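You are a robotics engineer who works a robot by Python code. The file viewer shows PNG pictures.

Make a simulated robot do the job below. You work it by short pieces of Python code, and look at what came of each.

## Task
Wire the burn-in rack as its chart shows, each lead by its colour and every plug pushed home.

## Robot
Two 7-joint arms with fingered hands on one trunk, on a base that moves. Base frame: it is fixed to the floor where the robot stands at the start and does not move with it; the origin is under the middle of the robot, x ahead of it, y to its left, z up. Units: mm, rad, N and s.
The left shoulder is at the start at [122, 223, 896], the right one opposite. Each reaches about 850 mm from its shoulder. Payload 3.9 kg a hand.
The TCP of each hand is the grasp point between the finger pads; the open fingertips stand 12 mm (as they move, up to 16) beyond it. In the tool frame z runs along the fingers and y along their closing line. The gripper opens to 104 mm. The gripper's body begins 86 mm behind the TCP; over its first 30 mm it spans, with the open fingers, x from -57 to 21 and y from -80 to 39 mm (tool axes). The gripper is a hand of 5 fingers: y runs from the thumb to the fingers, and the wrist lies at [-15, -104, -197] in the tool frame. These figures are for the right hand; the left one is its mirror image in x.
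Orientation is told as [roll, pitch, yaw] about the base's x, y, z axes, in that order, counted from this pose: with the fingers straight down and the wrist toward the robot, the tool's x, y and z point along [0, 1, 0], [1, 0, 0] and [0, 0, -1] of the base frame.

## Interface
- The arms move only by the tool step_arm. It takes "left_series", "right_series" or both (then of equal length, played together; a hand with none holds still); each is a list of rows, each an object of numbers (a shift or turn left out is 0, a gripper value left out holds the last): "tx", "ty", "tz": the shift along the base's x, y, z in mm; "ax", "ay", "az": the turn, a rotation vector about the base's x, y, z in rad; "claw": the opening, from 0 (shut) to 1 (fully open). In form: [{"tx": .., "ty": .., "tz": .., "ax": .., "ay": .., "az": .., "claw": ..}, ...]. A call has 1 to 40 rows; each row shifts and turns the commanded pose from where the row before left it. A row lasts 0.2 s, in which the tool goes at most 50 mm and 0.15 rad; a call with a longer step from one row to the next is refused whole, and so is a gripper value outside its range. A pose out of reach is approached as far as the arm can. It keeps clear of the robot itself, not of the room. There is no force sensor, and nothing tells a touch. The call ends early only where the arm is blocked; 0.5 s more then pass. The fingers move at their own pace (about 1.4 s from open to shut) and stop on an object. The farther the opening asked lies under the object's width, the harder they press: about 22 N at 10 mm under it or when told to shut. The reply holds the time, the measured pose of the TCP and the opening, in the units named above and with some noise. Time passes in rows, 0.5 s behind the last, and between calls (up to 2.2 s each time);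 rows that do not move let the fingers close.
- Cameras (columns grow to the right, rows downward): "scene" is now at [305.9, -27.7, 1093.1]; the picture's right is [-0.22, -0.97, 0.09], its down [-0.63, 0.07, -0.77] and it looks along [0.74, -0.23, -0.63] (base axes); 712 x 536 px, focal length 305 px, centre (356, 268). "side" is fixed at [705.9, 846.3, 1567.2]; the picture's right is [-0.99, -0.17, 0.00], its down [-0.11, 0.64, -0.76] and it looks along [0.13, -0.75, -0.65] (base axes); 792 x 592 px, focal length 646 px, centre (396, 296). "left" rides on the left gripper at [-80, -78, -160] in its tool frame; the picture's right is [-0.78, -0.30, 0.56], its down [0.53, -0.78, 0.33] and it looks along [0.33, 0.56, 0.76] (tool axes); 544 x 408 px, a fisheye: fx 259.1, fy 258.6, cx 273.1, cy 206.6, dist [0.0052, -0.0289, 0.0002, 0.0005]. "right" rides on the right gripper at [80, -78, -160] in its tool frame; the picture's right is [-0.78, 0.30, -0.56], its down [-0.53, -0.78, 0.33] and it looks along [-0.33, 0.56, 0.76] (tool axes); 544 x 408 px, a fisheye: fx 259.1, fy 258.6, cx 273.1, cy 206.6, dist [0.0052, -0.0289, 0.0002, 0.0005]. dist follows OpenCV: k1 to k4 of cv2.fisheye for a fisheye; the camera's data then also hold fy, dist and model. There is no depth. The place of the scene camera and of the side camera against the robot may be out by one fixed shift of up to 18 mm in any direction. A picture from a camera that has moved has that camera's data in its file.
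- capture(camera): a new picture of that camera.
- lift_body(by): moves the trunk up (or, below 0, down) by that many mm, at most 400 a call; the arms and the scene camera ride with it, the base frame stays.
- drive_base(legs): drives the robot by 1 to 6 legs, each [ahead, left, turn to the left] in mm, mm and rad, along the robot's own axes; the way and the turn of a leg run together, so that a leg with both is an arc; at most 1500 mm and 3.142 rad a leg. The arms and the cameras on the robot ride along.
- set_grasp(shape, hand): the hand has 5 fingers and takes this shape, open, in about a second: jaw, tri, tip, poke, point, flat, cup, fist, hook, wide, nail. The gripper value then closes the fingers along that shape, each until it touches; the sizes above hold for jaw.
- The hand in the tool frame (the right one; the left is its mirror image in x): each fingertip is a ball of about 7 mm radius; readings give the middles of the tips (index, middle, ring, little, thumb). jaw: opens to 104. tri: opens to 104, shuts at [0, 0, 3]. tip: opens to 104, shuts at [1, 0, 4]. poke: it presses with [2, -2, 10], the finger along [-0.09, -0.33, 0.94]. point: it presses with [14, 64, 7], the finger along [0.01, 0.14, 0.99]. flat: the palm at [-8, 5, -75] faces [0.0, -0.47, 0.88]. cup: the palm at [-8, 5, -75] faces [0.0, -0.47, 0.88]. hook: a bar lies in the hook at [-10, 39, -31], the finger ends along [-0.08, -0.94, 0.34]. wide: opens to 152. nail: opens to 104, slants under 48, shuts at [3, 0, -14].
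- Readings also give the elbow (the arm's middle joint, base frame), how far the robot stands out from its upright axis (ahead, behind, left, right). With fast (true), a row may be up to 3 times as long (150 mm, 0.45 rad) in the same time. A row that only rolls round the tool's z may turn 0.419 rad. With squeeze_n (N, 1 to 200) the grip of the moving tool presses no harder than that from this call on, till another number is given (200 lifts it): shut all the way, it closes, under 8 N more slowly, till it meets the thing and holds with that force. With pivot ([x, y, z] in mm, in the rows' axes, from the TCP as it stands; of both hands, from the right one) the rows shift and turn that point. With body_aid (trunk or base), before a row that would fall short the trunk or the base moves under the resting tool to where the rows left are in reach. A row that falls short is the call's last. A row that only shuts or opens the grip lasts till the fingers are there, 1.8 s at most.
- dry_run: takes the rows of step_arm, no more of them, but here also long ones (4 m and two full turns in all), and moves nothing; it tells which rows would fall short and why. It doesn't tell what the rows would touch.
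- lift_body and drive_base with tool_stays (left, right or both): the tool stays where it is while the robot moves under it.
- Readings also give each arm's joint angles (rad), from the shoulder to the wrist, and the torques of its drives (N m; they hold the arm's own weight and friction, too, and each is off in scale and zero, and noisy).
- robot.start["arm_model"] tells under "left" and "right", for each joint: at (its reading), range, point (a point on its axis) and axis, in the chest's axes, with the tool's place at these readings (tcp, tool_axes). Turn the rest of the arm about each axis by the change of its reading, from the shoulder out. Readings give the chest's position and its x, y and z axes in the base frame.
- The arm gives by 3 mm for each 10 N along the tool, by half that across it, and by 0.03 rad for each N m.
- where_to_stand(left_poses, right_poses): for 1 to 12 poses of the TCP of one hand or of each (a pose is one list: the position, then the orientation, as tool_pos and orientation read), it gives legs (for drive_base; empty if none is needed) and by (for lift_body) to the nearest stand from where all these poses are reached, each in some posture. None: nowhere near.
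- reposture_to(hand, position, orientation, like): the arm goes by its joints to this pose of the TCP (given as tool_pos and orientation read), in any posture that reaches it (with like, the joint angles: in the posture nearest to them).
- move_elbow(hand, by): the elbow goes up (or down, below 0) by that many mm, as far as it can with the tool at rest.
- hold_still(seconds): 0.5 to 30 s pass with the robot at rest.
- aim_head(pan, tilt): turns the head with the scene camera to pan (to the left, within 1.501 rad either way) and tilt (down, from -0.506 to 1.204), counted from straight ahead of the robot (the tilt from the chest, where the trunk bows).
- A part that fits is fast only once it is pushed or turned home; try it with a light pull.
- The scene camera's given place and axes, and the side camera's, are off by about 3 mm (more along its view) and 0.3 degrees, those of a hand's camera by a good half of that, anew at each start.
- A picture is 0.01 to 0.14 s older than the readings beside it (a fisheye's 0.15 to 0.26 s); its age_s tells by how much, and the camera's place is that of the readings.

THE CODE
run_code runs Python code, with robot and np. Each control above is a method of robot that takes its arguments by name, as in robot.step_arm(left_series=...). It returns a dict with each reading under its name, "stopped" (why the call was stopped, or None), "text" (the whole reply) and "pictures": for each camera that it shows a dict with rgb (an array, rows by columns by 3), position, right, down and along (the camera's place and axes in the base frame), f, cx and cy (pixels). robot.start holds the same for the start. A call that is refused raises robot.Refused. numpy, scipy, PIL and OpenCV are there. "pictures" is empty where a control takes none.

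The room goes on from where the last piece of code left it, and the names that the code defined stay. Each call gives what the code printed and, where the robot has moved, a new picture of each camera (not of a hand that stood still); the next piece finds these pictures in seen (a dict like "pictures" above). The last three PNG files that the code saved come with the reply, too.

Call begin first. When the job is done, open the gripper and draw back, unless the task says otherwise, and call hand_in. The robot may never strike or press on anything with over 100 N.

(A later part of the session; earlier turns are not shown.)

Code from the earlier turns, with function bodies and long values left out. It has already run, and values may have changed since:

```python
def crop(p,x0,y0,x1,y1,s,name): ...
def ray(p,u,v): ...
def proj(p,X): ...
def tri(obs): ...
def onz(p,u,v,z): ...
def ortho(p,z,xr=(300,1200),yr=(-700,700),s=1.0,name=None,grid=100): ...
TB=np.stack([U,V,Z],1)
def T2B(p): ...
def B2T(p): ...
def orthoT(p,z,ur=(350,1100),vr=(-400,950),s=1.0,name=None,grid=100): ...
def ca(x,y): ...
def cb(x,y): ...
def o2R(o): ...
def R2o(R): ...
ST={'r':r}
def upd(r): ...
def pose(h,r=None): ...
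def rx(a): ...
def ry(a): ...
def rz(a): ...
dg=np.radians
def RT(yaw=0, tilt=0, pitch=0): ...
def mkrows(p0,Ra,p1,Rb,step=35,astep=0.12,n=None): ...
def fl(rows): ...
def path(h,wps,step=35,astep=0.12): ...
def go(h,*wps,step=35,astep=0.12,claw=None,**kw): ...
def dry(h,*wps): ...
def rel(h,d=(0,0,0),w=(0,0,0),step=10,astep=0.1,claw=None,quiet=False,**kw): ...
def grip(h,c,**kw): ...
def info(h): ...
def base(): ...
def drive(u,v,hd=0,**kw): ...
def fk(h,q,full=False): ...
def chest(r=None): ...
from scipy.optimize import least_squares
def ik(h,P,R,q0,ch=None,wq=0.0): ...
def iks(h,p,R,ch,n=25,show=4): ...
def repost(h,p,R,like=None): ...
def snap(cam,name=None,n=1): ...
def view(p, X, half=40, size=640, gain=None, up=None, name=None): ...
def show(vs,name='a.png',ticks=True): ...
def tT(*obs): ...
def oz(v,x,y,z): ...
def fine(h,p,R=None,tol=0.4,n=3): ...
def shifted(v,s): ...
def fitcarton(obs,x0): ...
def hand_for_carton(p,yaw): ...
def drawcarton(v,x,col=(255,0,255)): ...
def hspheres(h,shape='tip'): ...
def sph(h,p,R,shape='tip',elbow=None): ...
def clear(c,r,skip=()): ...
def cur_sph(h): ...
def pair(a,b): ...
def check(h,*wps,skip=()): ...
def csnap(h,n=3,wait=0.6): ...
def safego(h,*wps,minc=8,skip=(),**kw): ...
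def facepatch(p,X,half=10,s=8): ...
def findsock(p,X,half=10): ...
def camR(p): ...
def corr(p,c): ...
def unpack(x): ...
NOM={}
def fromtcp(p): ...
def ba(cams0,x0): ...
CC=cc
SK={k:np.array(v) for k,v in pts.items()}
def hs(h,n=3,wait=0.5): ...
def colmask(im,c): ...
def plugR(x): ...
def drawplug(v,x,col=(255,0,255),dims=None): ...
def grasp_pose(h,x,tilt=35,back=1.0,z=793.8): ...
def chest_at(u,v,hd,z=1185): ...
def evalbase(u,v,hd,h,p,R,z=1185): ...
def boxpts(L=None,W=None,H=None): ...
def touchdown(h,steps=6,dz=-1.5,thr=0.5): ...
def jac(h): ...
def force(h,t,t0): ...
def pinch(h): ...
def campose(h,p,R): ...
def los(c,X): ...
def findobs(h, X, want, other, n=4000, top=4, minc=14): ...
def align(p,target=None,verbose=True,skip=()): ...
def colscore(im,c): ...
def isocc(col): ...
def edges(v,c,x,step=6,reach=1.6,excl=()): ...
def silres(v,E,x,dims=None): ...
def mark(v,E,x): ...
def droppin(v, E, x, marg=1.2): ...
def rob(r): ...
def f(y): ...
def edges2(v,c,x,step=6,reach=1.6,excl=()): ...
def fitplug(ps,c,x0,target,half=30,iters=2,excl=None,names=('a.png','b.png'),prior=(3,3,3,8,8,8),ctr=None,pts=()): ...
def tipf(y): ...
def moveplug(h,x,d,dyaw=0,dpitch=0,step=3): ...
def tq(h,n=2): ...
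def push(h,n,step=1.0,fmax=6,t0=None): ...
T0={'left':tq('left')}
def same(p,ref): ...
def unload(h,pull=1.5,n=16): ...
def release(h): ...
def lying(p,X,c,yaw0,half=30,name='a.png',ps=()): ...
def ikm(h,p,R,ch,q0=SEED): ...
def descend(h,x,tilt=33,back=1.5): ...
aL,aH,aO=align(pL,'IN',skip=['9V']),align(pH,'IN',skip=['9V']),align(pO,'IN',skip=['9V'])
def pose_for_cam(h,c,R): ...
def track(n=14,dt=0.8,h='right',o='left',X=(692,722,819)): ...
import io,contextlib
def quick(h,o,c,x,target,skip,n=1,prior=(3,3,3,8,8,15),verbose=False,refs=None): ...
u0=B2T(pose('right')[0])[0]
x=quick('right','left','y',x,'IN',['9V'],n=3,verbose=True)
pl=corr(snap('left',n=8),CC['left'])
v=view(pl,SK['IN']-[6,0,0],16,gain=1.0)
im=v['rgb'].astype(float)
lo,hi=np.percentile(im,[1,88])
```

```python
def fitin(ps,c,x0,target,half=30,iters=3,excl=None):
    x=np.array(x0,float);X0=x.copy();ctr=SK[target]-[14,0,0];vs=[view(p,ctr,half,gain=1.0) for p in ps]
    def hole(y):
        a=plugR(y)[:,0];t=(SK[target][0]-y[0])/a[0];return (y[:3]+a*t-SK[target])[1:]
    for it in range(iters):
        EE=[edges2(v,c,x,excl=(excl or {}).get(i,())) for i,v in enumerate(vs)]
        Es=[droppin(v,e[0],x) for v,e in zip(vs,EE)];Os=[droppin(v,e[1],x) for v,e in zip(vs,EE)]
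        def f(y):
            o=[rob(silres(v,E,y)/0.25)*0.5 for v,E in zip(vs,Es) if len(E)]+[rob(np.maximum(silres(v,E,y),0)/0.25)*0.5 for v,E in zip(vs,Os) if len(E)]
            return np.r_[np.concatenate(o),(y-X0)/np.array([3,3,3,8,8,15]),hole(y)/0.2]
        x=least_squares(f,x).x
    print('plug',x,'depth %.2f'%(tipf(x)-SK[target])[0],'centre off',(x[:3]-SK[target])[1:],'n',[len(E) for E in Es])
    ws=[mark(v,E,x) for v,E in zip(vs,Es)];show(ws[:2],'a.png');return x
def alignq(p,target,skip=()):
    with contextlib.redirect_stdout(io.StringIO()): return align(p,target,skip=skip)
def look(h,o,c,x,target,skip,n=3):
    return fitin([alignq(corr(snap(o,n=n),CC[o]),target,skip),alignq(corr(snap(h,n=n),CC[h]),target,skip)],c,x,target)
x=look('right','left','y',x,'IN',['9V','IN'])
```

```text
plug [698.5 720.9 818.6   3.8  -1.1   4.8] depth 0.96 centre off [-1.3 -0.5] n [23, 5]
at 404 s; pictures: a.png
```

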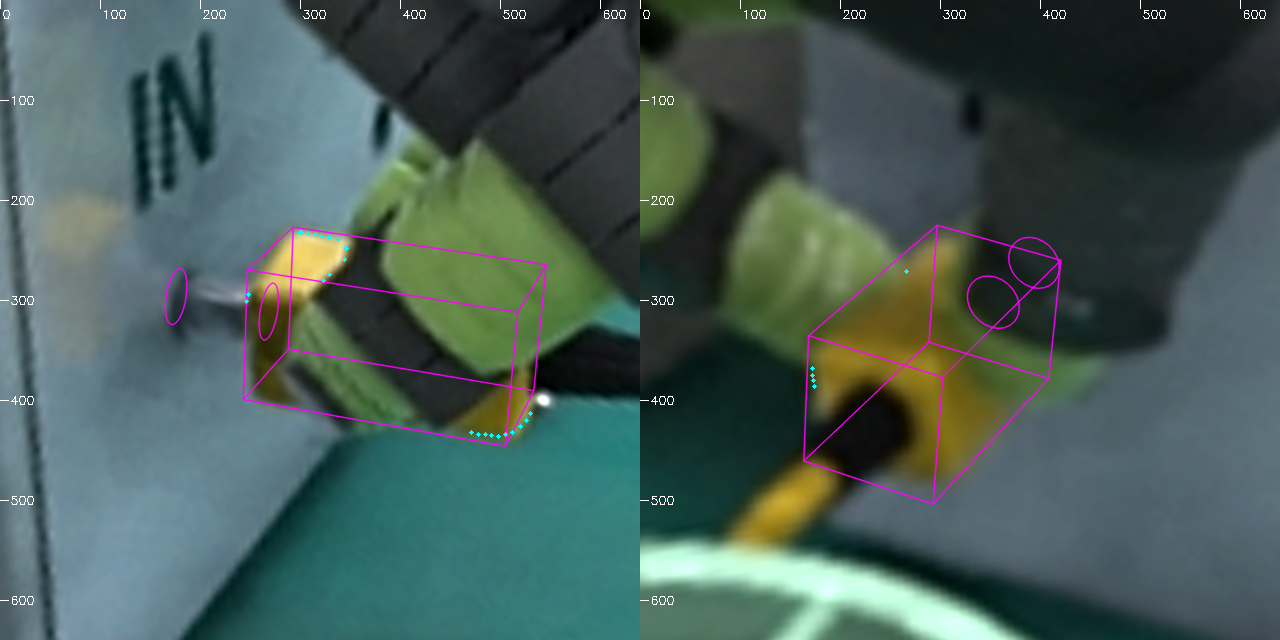

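```python
print(upd(robot.hold_still(seconds=0.5))['right_fingertips'])
push('right',4,1.5,8)
x=look('right','left','y',x,'IN',['9V','IN'],n=1)
```

```text
[[2.0, 11.1, 2.7], [-8.4, -2.0, -59.8], [-24.8, -4.6, -65.8], [-37.1, -5.2, -70.4], [1.0, -7.8, 1.0]]
[698.4 720.2 827.1] F [-3.4 -1.4  2. ] [2.0, 11.1, 2.7] [1.0, -7.8, 1.0] 13.5
[698.2 720.1 827.7] F [-3.8 -0.1  0.9] [2.0, 11.1, 2.7] [1.8, -8.4, 1.4] 13.6
[698.7 720.  827.3] F [-5.6 -1.   2.3] [2.0, 11.1, 2.7] [1.8, -8.4, 1.4] 13.6
[701.2 721.7 829. ] F [-6.7 -1.2  2.8] [2.0, 11.1, 2.7] [1.8, -8.4, 1.4] 13.6
plug [699.8 721.3 818.7   2.8  -1.2   6.1] depth 2.28 centre off [-0.9 -0.5] n [28, 2]
at 407 s; pictures: scene, right, side, a.png
```

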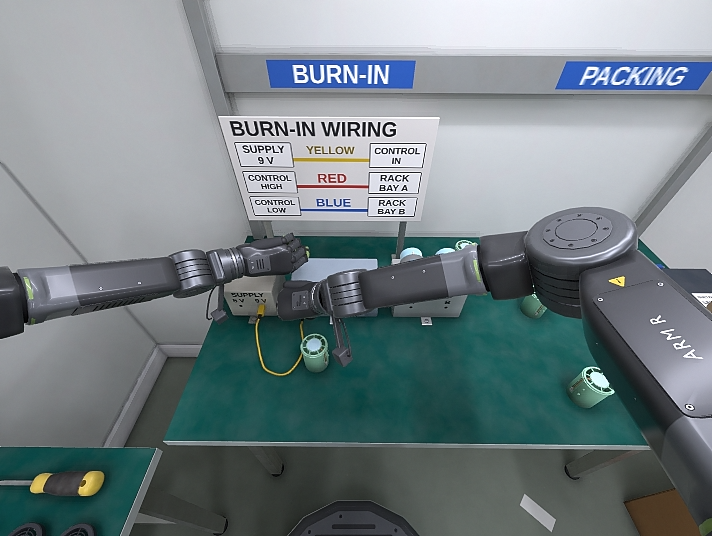

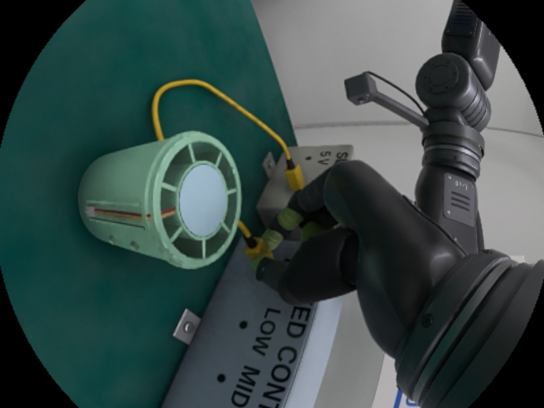

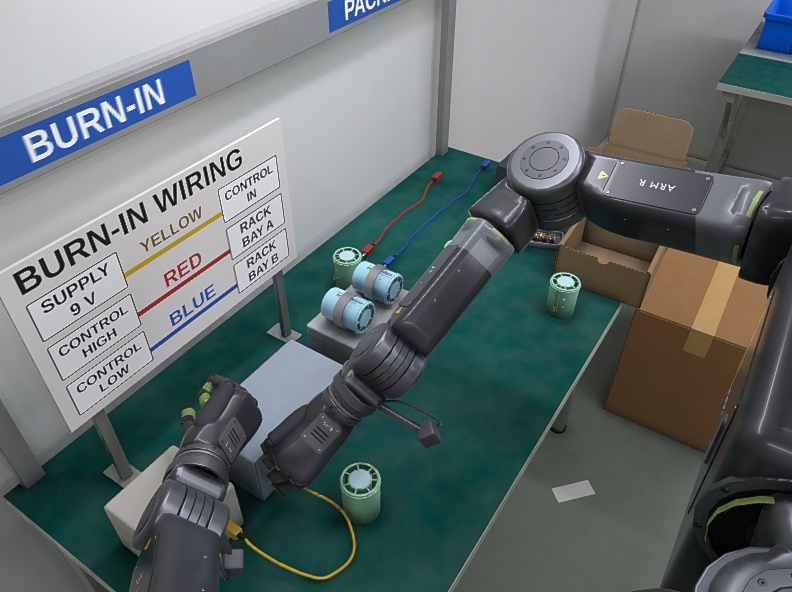

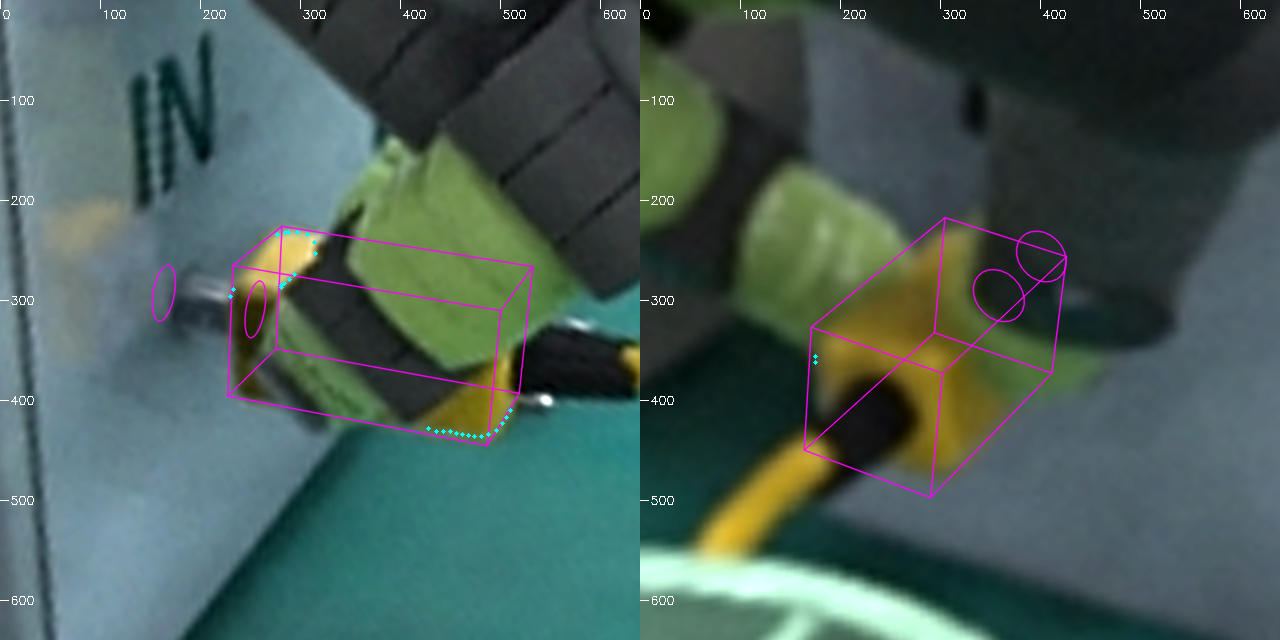

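```python
rel('right',(0,0.7,0.3),quiet=True)
push('right',5,1.2,11)
x[0]+=1.5
x=look('right','left','y',x,'IN',['9V','IN'],n=1)
```

```text
[701.8 722.6 828. ] F [-8.1 -1.5  3. ] [2.0, 11.1, 2.7] [1.8, -8.4, 1.4] 13.7
[702.8 722.6 828.9] F [-9.4 -1.6  3.3] [2.0, 11.1, 2.7] [1.8, -8.4, 1.4] 13.7
[703.1 722.7 828.7] F [-10.6  -2.7   4.4] [2.0, 11.1, 2.7] [1.8, -8.4, 1.4] 13.7
plug [702.2 722.2 820.1   0.2   3.1   7.3] depth 4.76 centre off [-0.   0.9] n [19, 4]
at 409 s; pictures: scene, side, a.png
```

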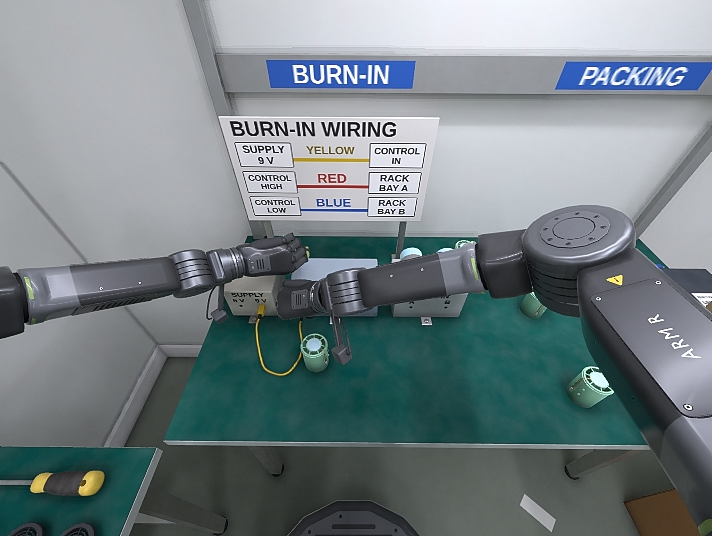

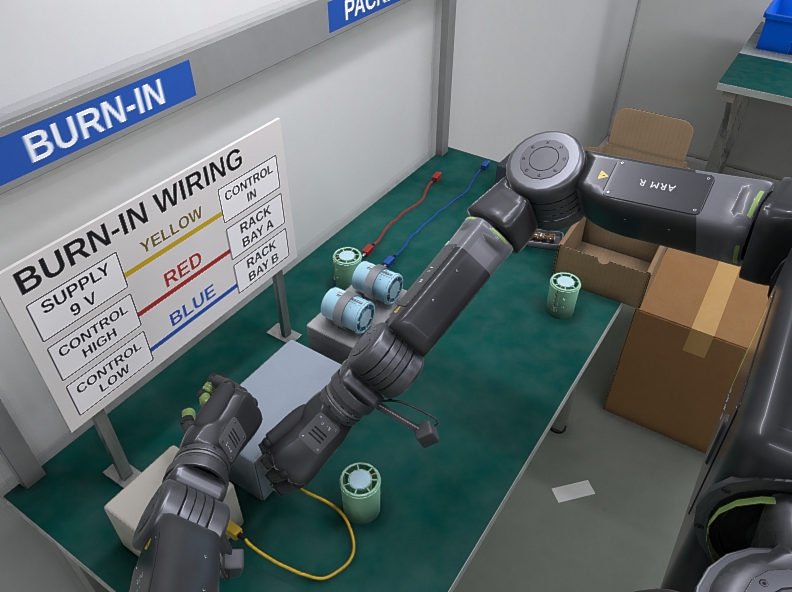

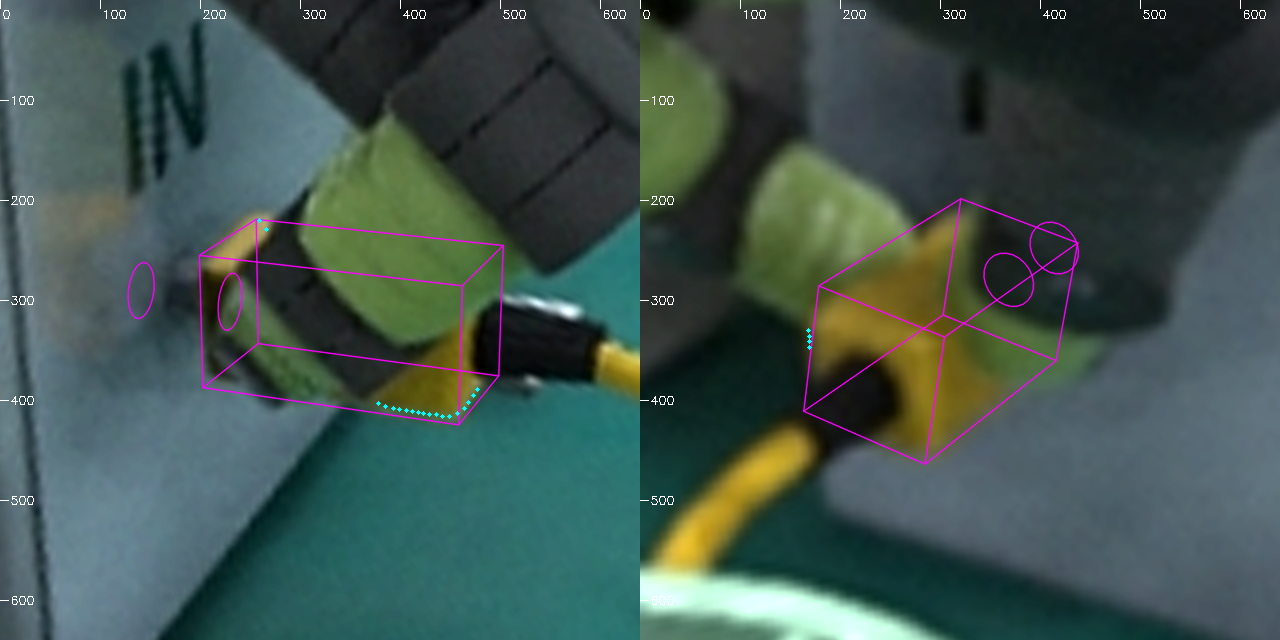

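```python
push('right',2,1.0,13)
unload('right',pull=-1.5,n=12)
x=look('right','left','y',x,'IN',['9V','IN'],n=1)
upd(robot.step_arm(right_series=[{'claw':c} for c in [0.12,0.18,0.25,0.3]]));info('right')
rel('right',(-6,0,0),step=3)
pl=alignq(hs('left',3),'IN',['9V','IN']);po=alignq(hs('right',3),'IN',['9V','IN'])
x=fitin([pl,po],'y',x,'IN')
```

```text
[702.4 720.8 829.2] F [-11.1  -2.5   4. ] [2.0, 11.1, 2.7] [3.4, -7.4, 1.7] 13.7
[702.7 721.  829.1] F [-11.6  -2.7   4.3] [2.0, 11.1, 2.7] [3.4, -7.4, 1.7] 13.8
[702.7 720.8 828.7] F [-9.6 -0.4  2.7]
[703.3 722.8 828.8] F [-7.7  0.1  1.8]
[703.3 722.8 828.7] F [-9.1 -1.5  3.4]
[703.1 722.6 829. ] F [-6.6  0.1  1.1]
[702.9 722.2 827.4] F [-5.2  0.4  1.2]
[703.2 721.4 827.5] F [-4.2  0.3  0.5]
[702.9 721.1 827.7] F [-2.8  1.2 -0.6]
[701.8 721.1 827.7] F [-1.7  0.4 -0.6]
[701.7 721.9 827.8] F [-0.1  2.4 -0.7]
plug [703.2 720.9 819.6   4.6   1.3   0.4] depth 5.71 centre off [-1.3  0.5] n [27, 0]
right T [701.7 721.9 827.7] ypr [ 94.3   0.2 -35. ] open 28.9 q [1.51, 0.14, -2.04, 1.46, 0.69, -0.37, 0.18] elb [ 530.   355.7 1142.5]
right T [694.3 720.  826.5] ypr [ 94.2   0.2 -35. ] open 28.9 q [1.5, 0.15, -2.03, 1.48, 0.67, -0.39, 0.19] elb [ 528.7  353.8 1138.4]
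plug [703.6 721.  818.8   4.1  -2.1 -10.9] depth 6.12 centre off [-1.3 -0.4] n [20, 10]
at 418 s; pictures: scene, right, side, a.png
```

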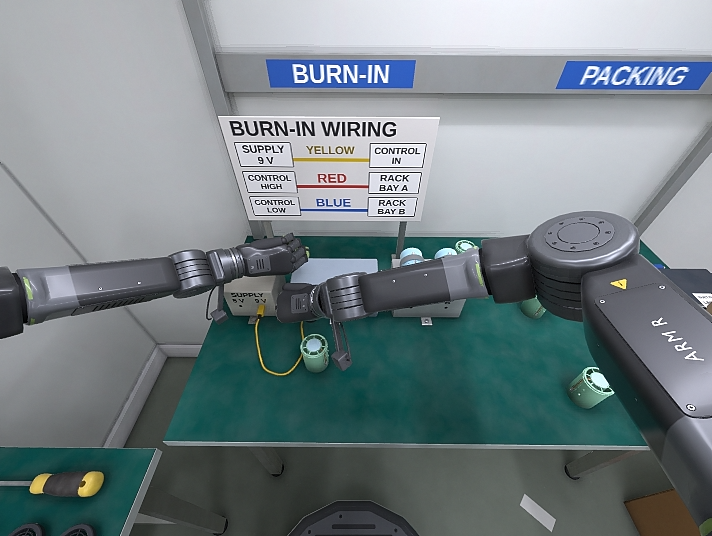

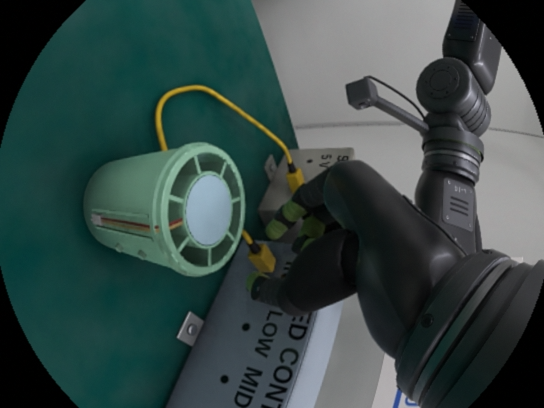

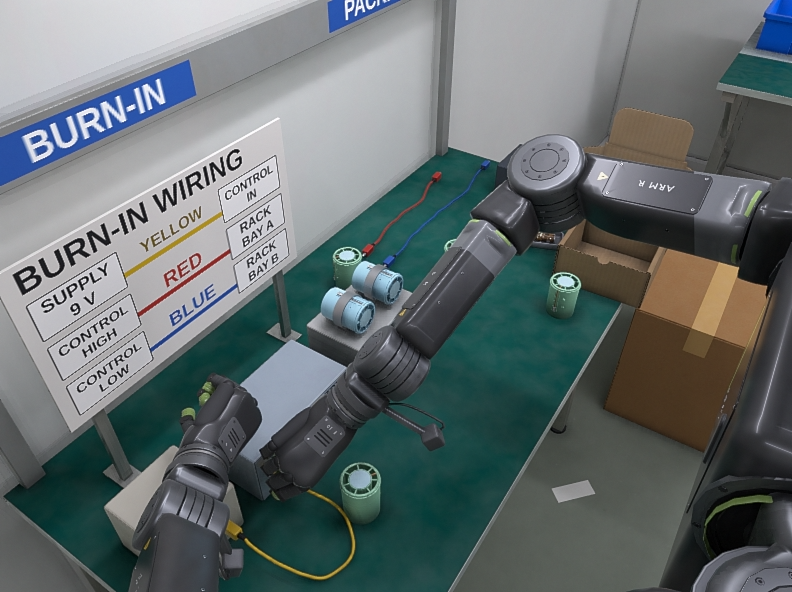

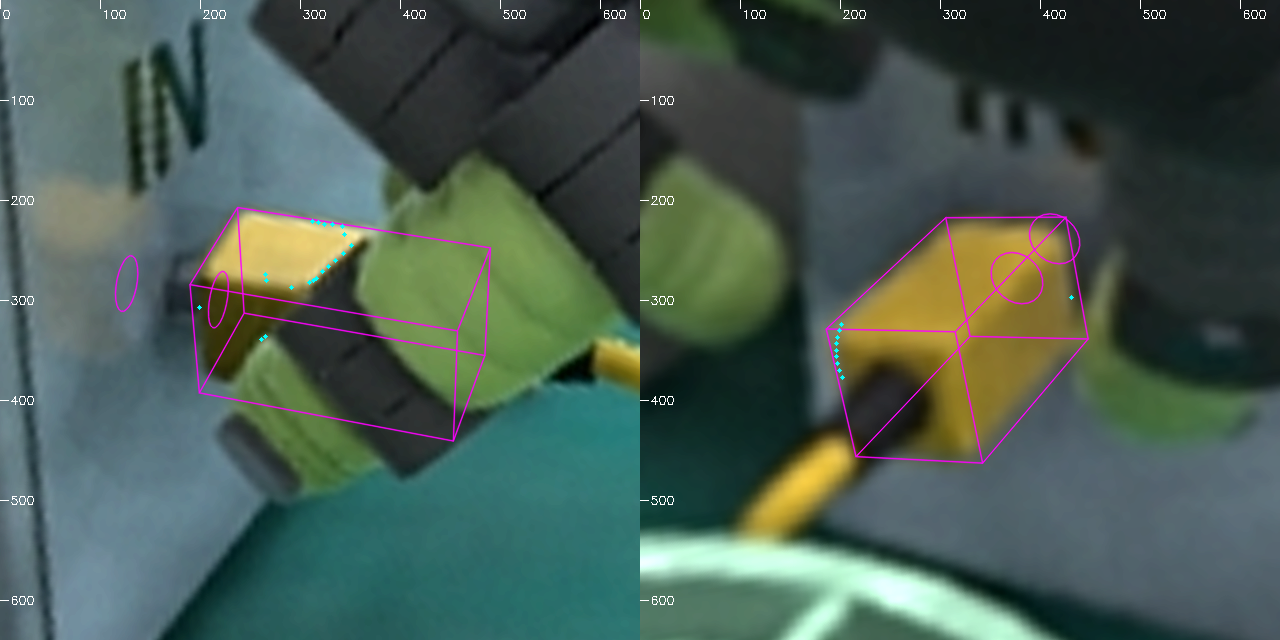

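```python
Rn=TB@rx(dg(-6))@TB.T@RT(90,-37)
tgt=np.array([703.6-3,721.8,819.2])-B2T(Rn@np.array([0.5,0.3,2.8]));print(tgt)
print(clear(*sph('right',tgt,Rn),skip=['ctrl','table']))
fine('right',tgt,Rn,tol=0.5,n=2)
T0['right']=tq('right')
r=upd(robot.step_arm(right_series=[{'claw':c} for c in [0.22,0.16,0.1,0.0,0.0]],squeeze_n=18));print(r['right_fingertips'],force('right',r['right_joint torques'],T0['right']))
x=look('right','left','y',x,'IN',['9V','IN'],n=1)
```

```text
[699.3 721.8 821.8]
(20.8, 'f1', 6)
right T [697.8 720.1 822.2] ypr [ 90.1   5.8 -37.1] open 28.9 q [1.5, 0.09, -2.03, 1.46, 0.65, -0.55, 0.21] elb [ 527.3  370.4 1137.8]
[[13.4, 5.1, 2.5], [-10.0, -3.6, -58.0], [-24.7, -5.4, -65.5], [-37.4, -4.6, -69.6], [-0.7, -11.7, 0.7]] [-2.2 -6.   3.6]
plug [701.8 724.2 817.6  -6.   -5.1   8.4] depth 4.11 centre off [ 1.9 -1.5] n [43, 3]
at 423 s; pictures: scene, right, side, a.png
```

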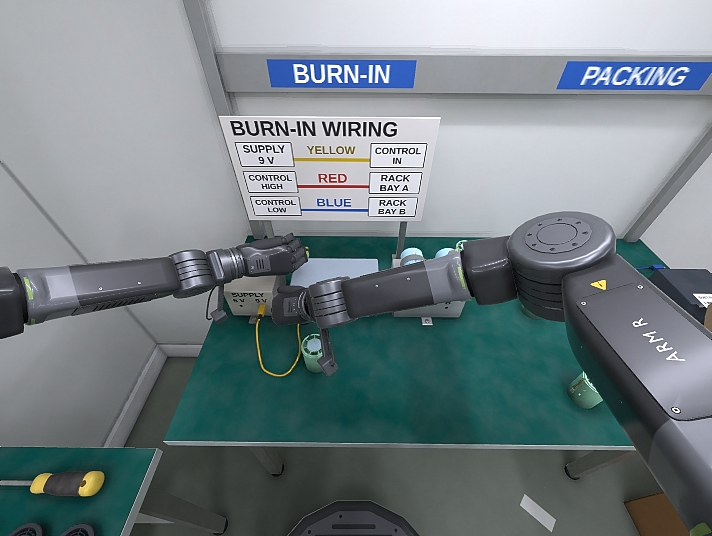

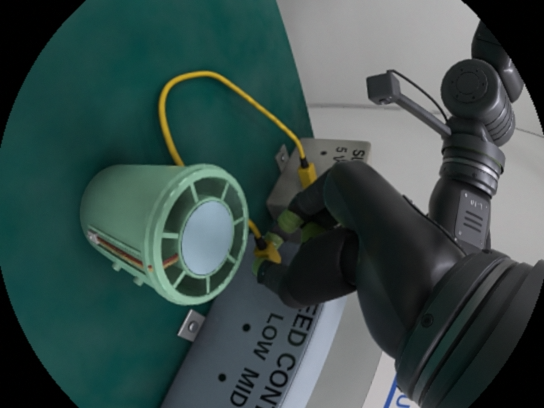

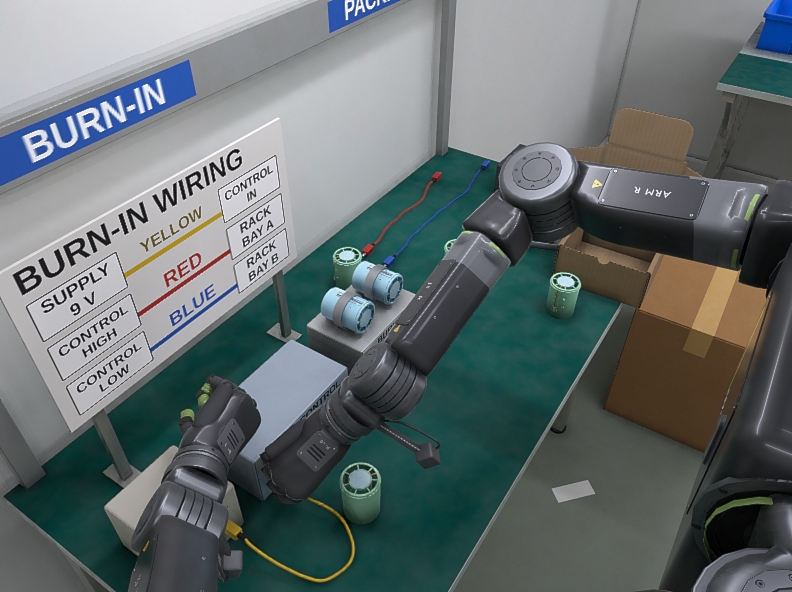

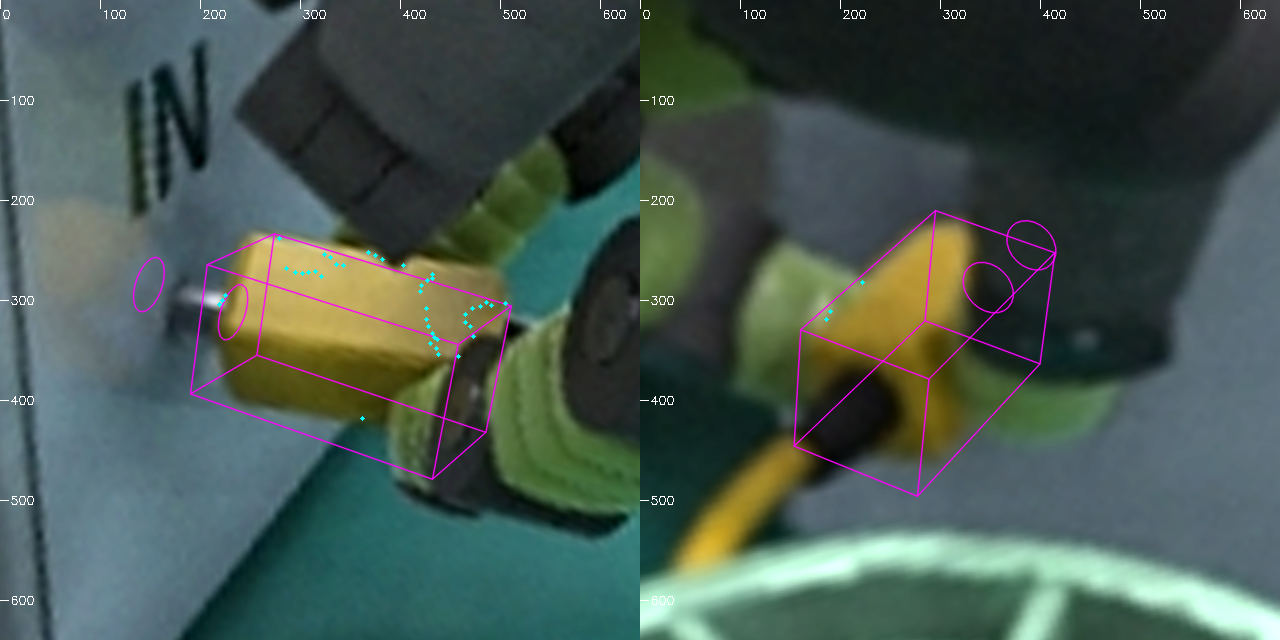

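```python
r=upd(robot.step_arm(right_series=[{'claw':c} for c in [0.12,0.2,0.28,0.33]]));print(r['right_fingertips'],force('right',r['right_joint torques'],T0['right']))
rel('right',(-10,0,14),step=5)
pl=alignq(hs('left',3),'IN',['9V','IN']);po=alignq(hs('right',3),'IN',['9V','IN'])
x=fitin([pl,po],'y',[702.5,722,819,0,0,-25],'IN')
show([view(pl,SK['IN']-[14,0,0],30),view(po,SK['IN']-[14,0,0],30)],'b.png')
```

```text
[[0.9, 23.9, 4.0], [-7.6, -3.9, -47.0], [-24.8, -7.5, -55.5], [-35.2, -8.0, -62.3], [0.1, -25.3, 3.0]] [-0.   0.  -0.1]
right T [689.1 721.9 835.9] ypr [ 89.7   6.  -37.1] open 35.8 q [1.52, 0.1, -2.01, 1.53, 0.65, -0.6, 0.23] elb [ 529.8  364.2 1145.6]
plug [702.  722.7 818.6  -1.6  -2.1  -1.3] depth 4.50 centre off [ 0.5 -0.6] n [25, 10]
at 427 s; pictures: scene, right, side, a.png, b.png
```

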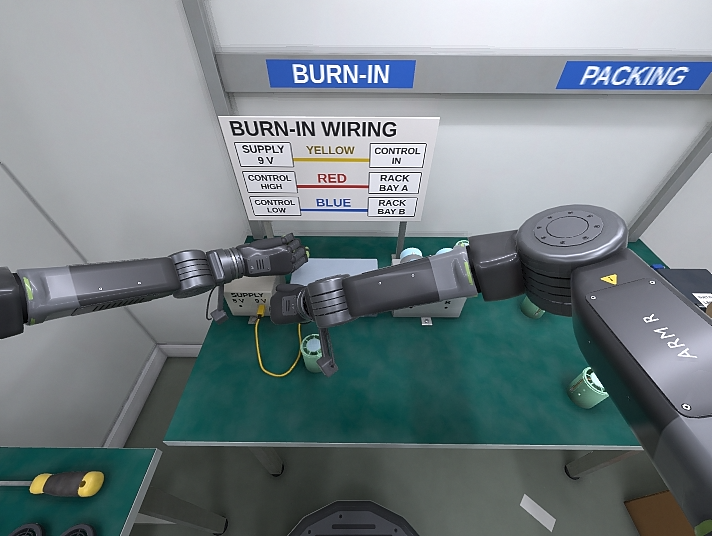

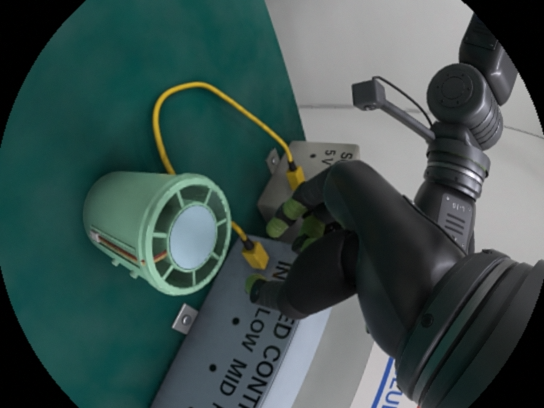

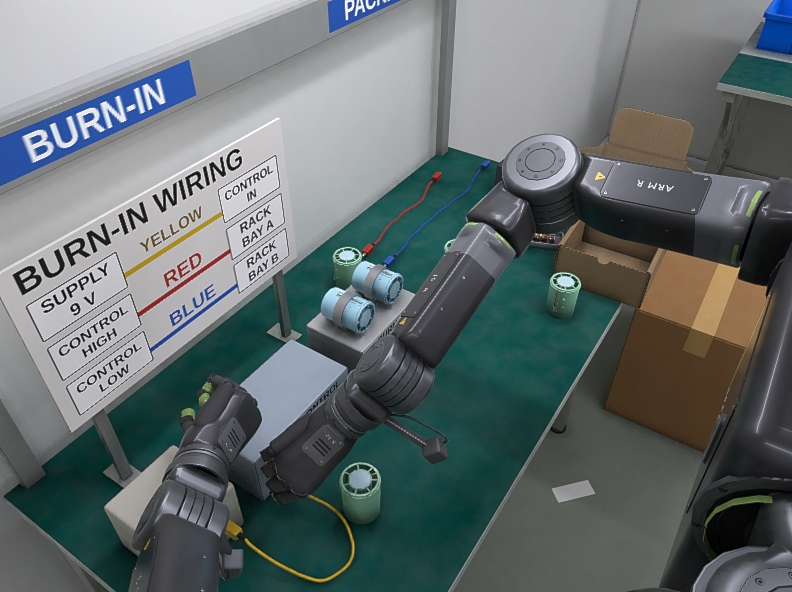

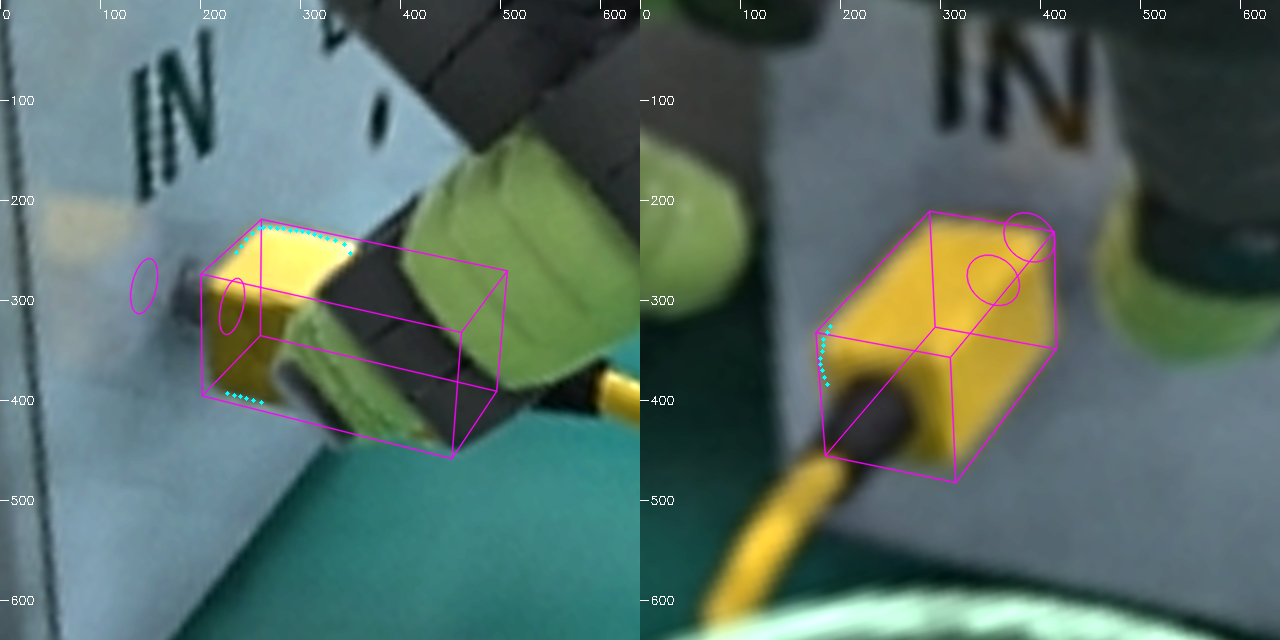

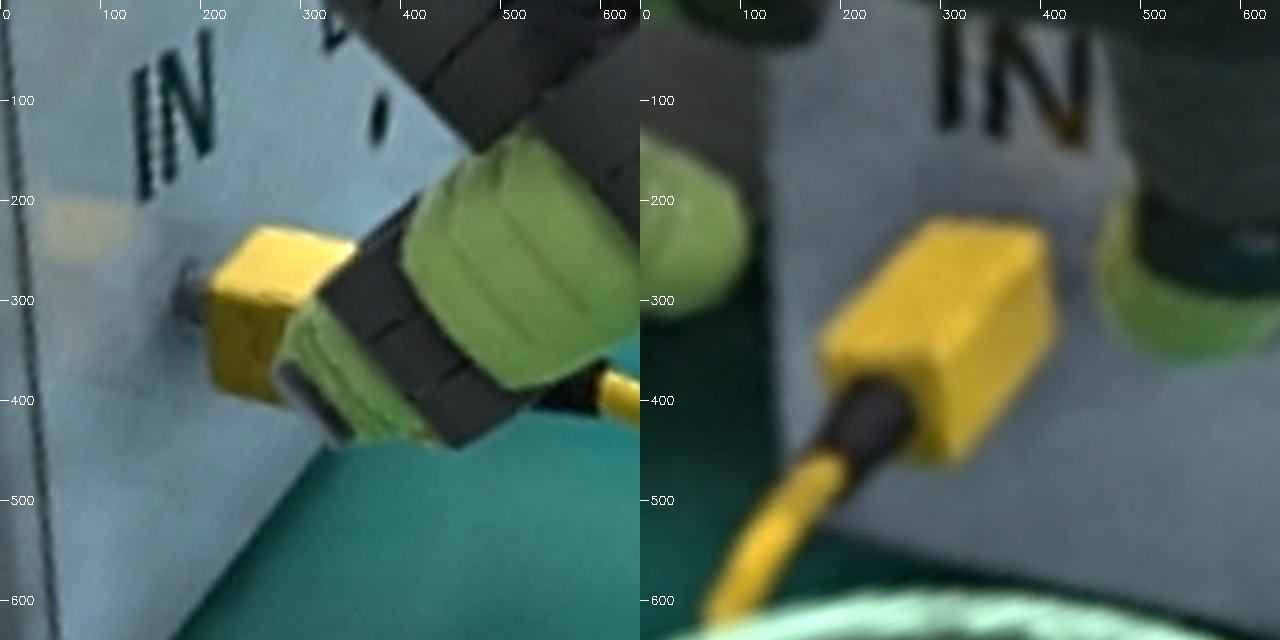

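```python
Rn=RT(90,-36)
tgt=np.array([702.0-1.5,722.4,819.8])-B2T(Rn@np.array([0.5,0.0,2.8]));print(tgt)
go('right',(tgt+[-2,0,3],Rn),step=5,astep=0.04);fine('right',tgt,Rn,tol=0.5,n=2)
r=upd(robot.step_arm(right_series=[{'claw':0.2}],squeeze_n=8));T0['right']=tq('right');print(r['right_fingertips'])
pl=alignq(hs('left',2),'IN',['9V','IN']);po=alignq(hs('right',2),'IN',['9V','IN'])
# true TCP from the aligned own camera
def vis_tcp(po,h):
    t,Rm=NOM[h];raw=corr(po,-CC[h]*1.0);Q=camR(raw)@Rm.T;return B2T(raw['position']-Q@t)
print('visual tcp',vis_tcp(po,'right'),'read',B2T(pose('right')[0]))
show([view(pl,SK['IN']-[14,0,0],30),view(po,SK['IN']-[14,0,0],30)],'a.png')
```

```text
[699.3 722.4 822.4]
right T [697.2 723.5 826. ] ypr [ 90.1   0.3 -35.9] open 35.8 q [1.45, 0.15, -1.97, 1.49, 0.58, -0.5, 0.25] elb [ 527.5  347.9 1124.3]
right T [699.5 723.5 824.8] ypr [ 90.2  -0.2 -36.3] open 35.8 q [1.44, 0.15, -1.96, 1.48, 0.56, -0.49, 0.25] elb [ 524.7  351.1 1120.6]
[[0.1, 16.4, 3.3], [-9.3, -4.0, -47.1], [-25.5, -7.0, -56.2], [-36.1, -8.2, -62.1], [-0.1, -17.6, 3.6]]
visual tcp [699.4 724.6 824.1] read [699.6 723.1 824.7]
at 433 s; pictures: scene, right, side, a.png
```

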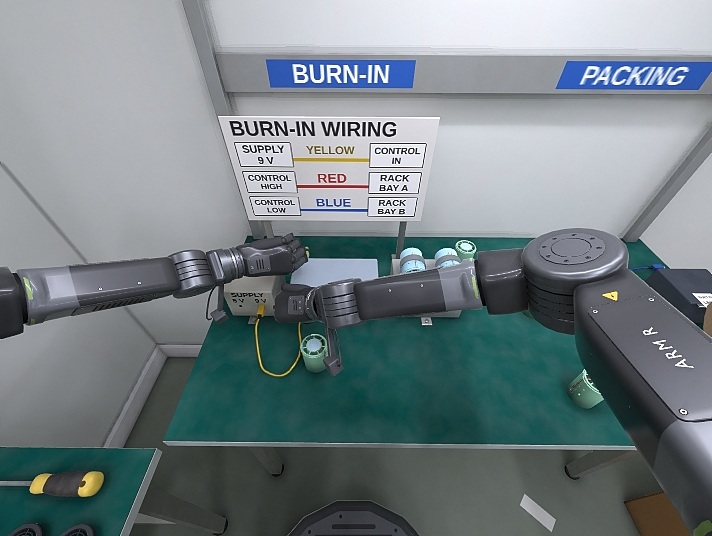

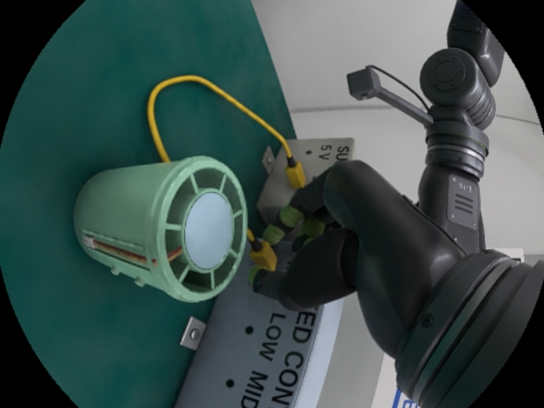

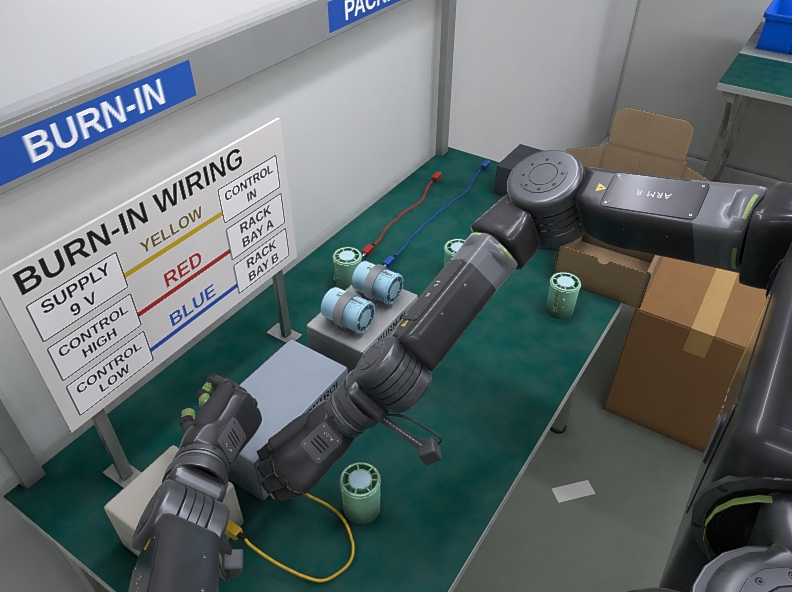

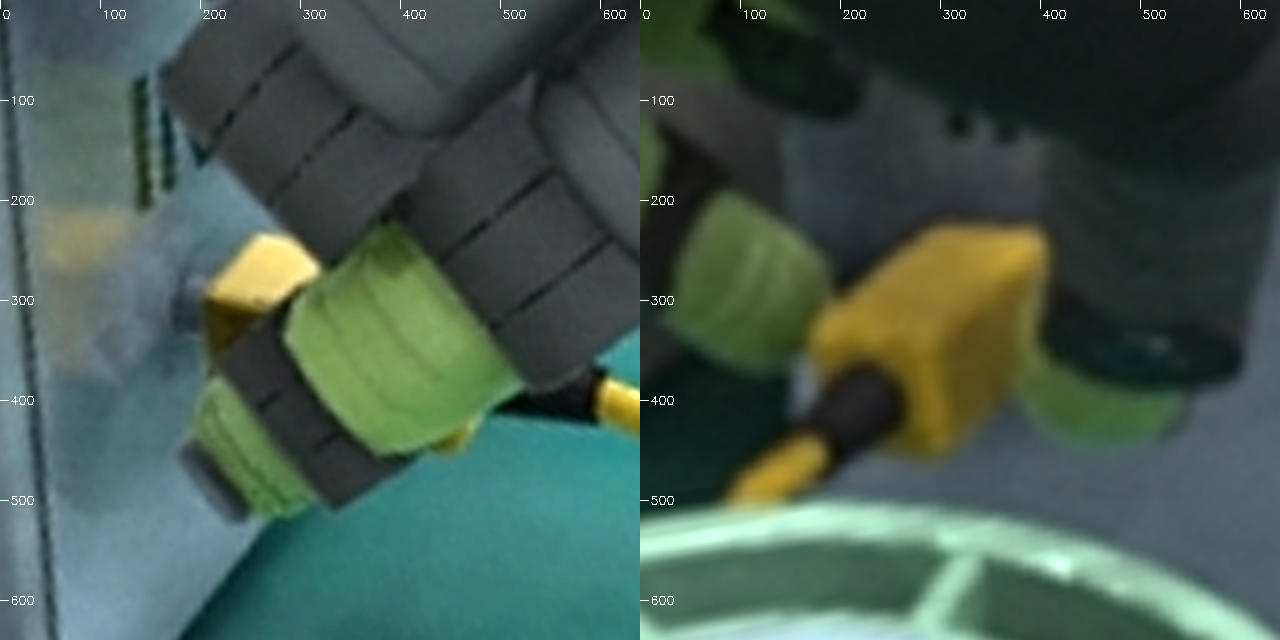

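```python
rel('right',(0,-1.6,-0.8));T0['right']=tq('right')
def st(h):
    r=ST['r'];print(r['clock'],r[h+'_opening'],r[h+'_fingertips'][0],r[h+'_fingertips'][4],'F',force(h,r[h+'_joint torques'],T0[h]))
upd(robot.step_arm(right_series=[{'claw':0.0}],squeeze_n=8));st('right')
upd(robot.hold_still(seconds=0.5));st('right')
if abs(ST['r']['right_fingertips'][0][0])<3.5:
    upd(robot.step_arm(right_series=[{'claw':0.0}],squeeze_n=14));st('right')
    upd(robot.hold_still(seconds=0.5));st('right')
pl=corr(snap('left'),CC['left']);po=corr(snap('right'),CC['right'])
show([view(pl,SK['IN']-[14,0,0],30),view(po,SK['IN']-[14,0,0],30)],'a.png')
```

```text
right T [699.5 723.3 822.2] ypr [ 90.1  -0.1 -36.3] open 17.6 q [1.43, 0.15, -1.96, 1.48, 0.56, -0.49, 0.25] elb [ 524.5  348.1 1119. ]
435.8 8.3 [1.9, 9.6, 3.4] [0.4, -13.0, 3.1] F [ 0.5 -0.6 -0.4]
436.3 8.3 [1.9, 9.6, 3.4] [0.4, -13.0, 3.1] F [ 0.3 -1.4  0.3]
437.1 7.2 [0.6, 10.0, 3.9] [-0.2, -12.7, 2.4] F [ 0.  -1.6  0.9]
437.6 7.1 [0.6, 10.0, 3.9] [1.8, -12.1, 3.1] F [ 0.6  0.  -0.5]
at 438 s; pictures: scene, right, side, a.png
```

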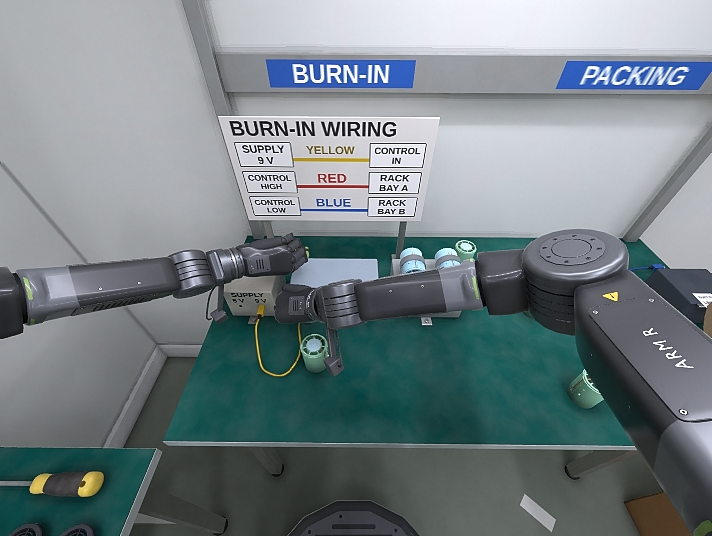

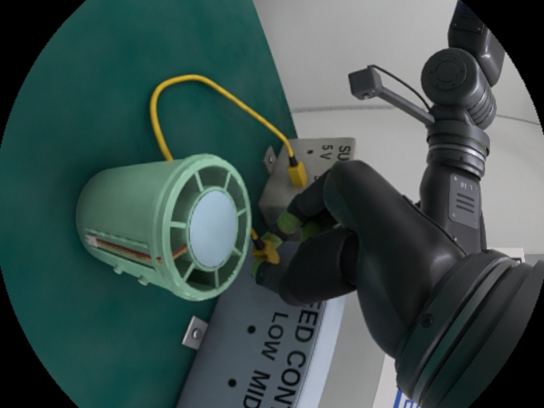

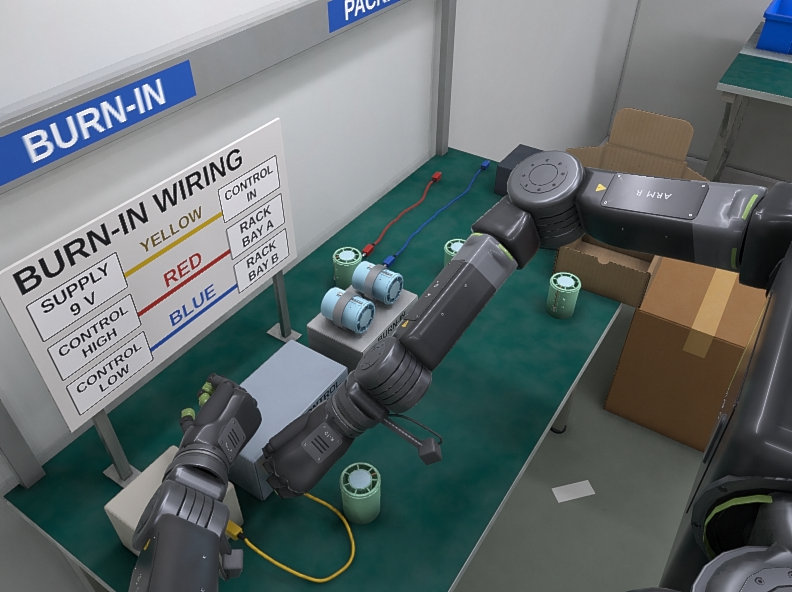

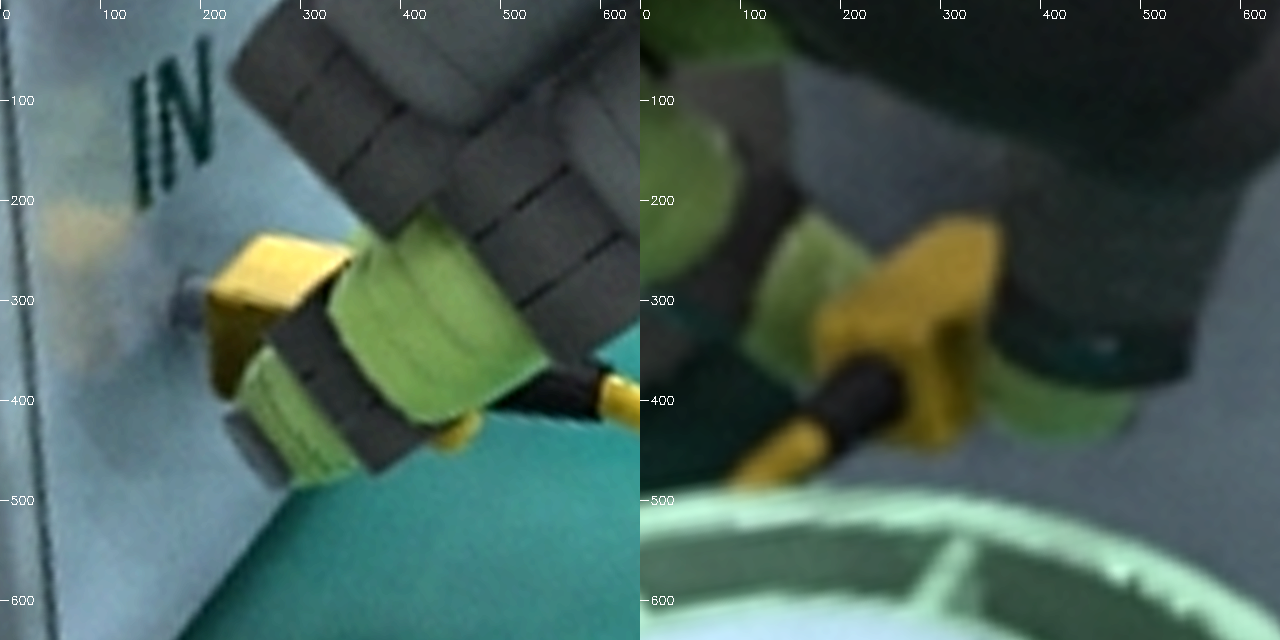

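```python
push('right',14,1.5,16)
x=look('right','left','y',[706.5,722.2,819,0,0,-10],'IN',['9V','IN'],n=2)
```

```text
[699.8 723.3 823.4] F [-3.5 -1.5  0.8] [0.6, 10.0, 3.9] [1.8, -12.1, 3.1] 7.2
[700.  723.4 823.3] F [-4.7 -1.8  1.7] [0.6, 10.0, 3.9] [1.8, -12.1, 3.1] 7.2
[700.9 724.7 821.5] F [-6.3 -1.6  1. ] [0.6, 10.0, 3.9] [2.5, -12.4, 2.4] 7.2
[700.7 724.6 822.9] F [-8.4 -1.5  0.5] [0.6, 10.0, 3.9] [2.5, -12.4, 2.4] 6.9
[700.9 724.8 822.6] F [-10.7  -2.4   1.5] [0.6, 10.0, 3.9] [2.5, -12.4, 2.4] 6.8
[702.9 722.7 822.6] F [-13.1  -2.8   1.3] [1.2, 8.2, 3.9] [2.2, -13.8, 2.3] 8.1
[703.3 722.8 822.2] F [-12.1  -1.1  -0.2] [1.2, 8.2, 3.9] [2.2, -13.8, 2.3] 8.0
[705.6 724.6 822.6] F [-11.1  -1.7   0.5] [1.2, 8.2, 3.9] [0.8, -12.4, 2.6] 8.4
[705.8 724.6 822.5] F [-13.5  -3.6   2.3] [1.2, 8.2, 3.9] [0.8, -12.4, 2.6] 8.4
[706.  724.8 822.5] F [-15.6  -4.9   3.1] [1.2, 8.2, 3.9] [0.8, -12.4, 2.6] 8.5
plug [707.1 723.1 819.2  -4.   -0.   -0.1] depth 9.62 centre off [0.9 0. ] n [11, 4]
at 443 s; pictures: scene, right, side, a.png
```

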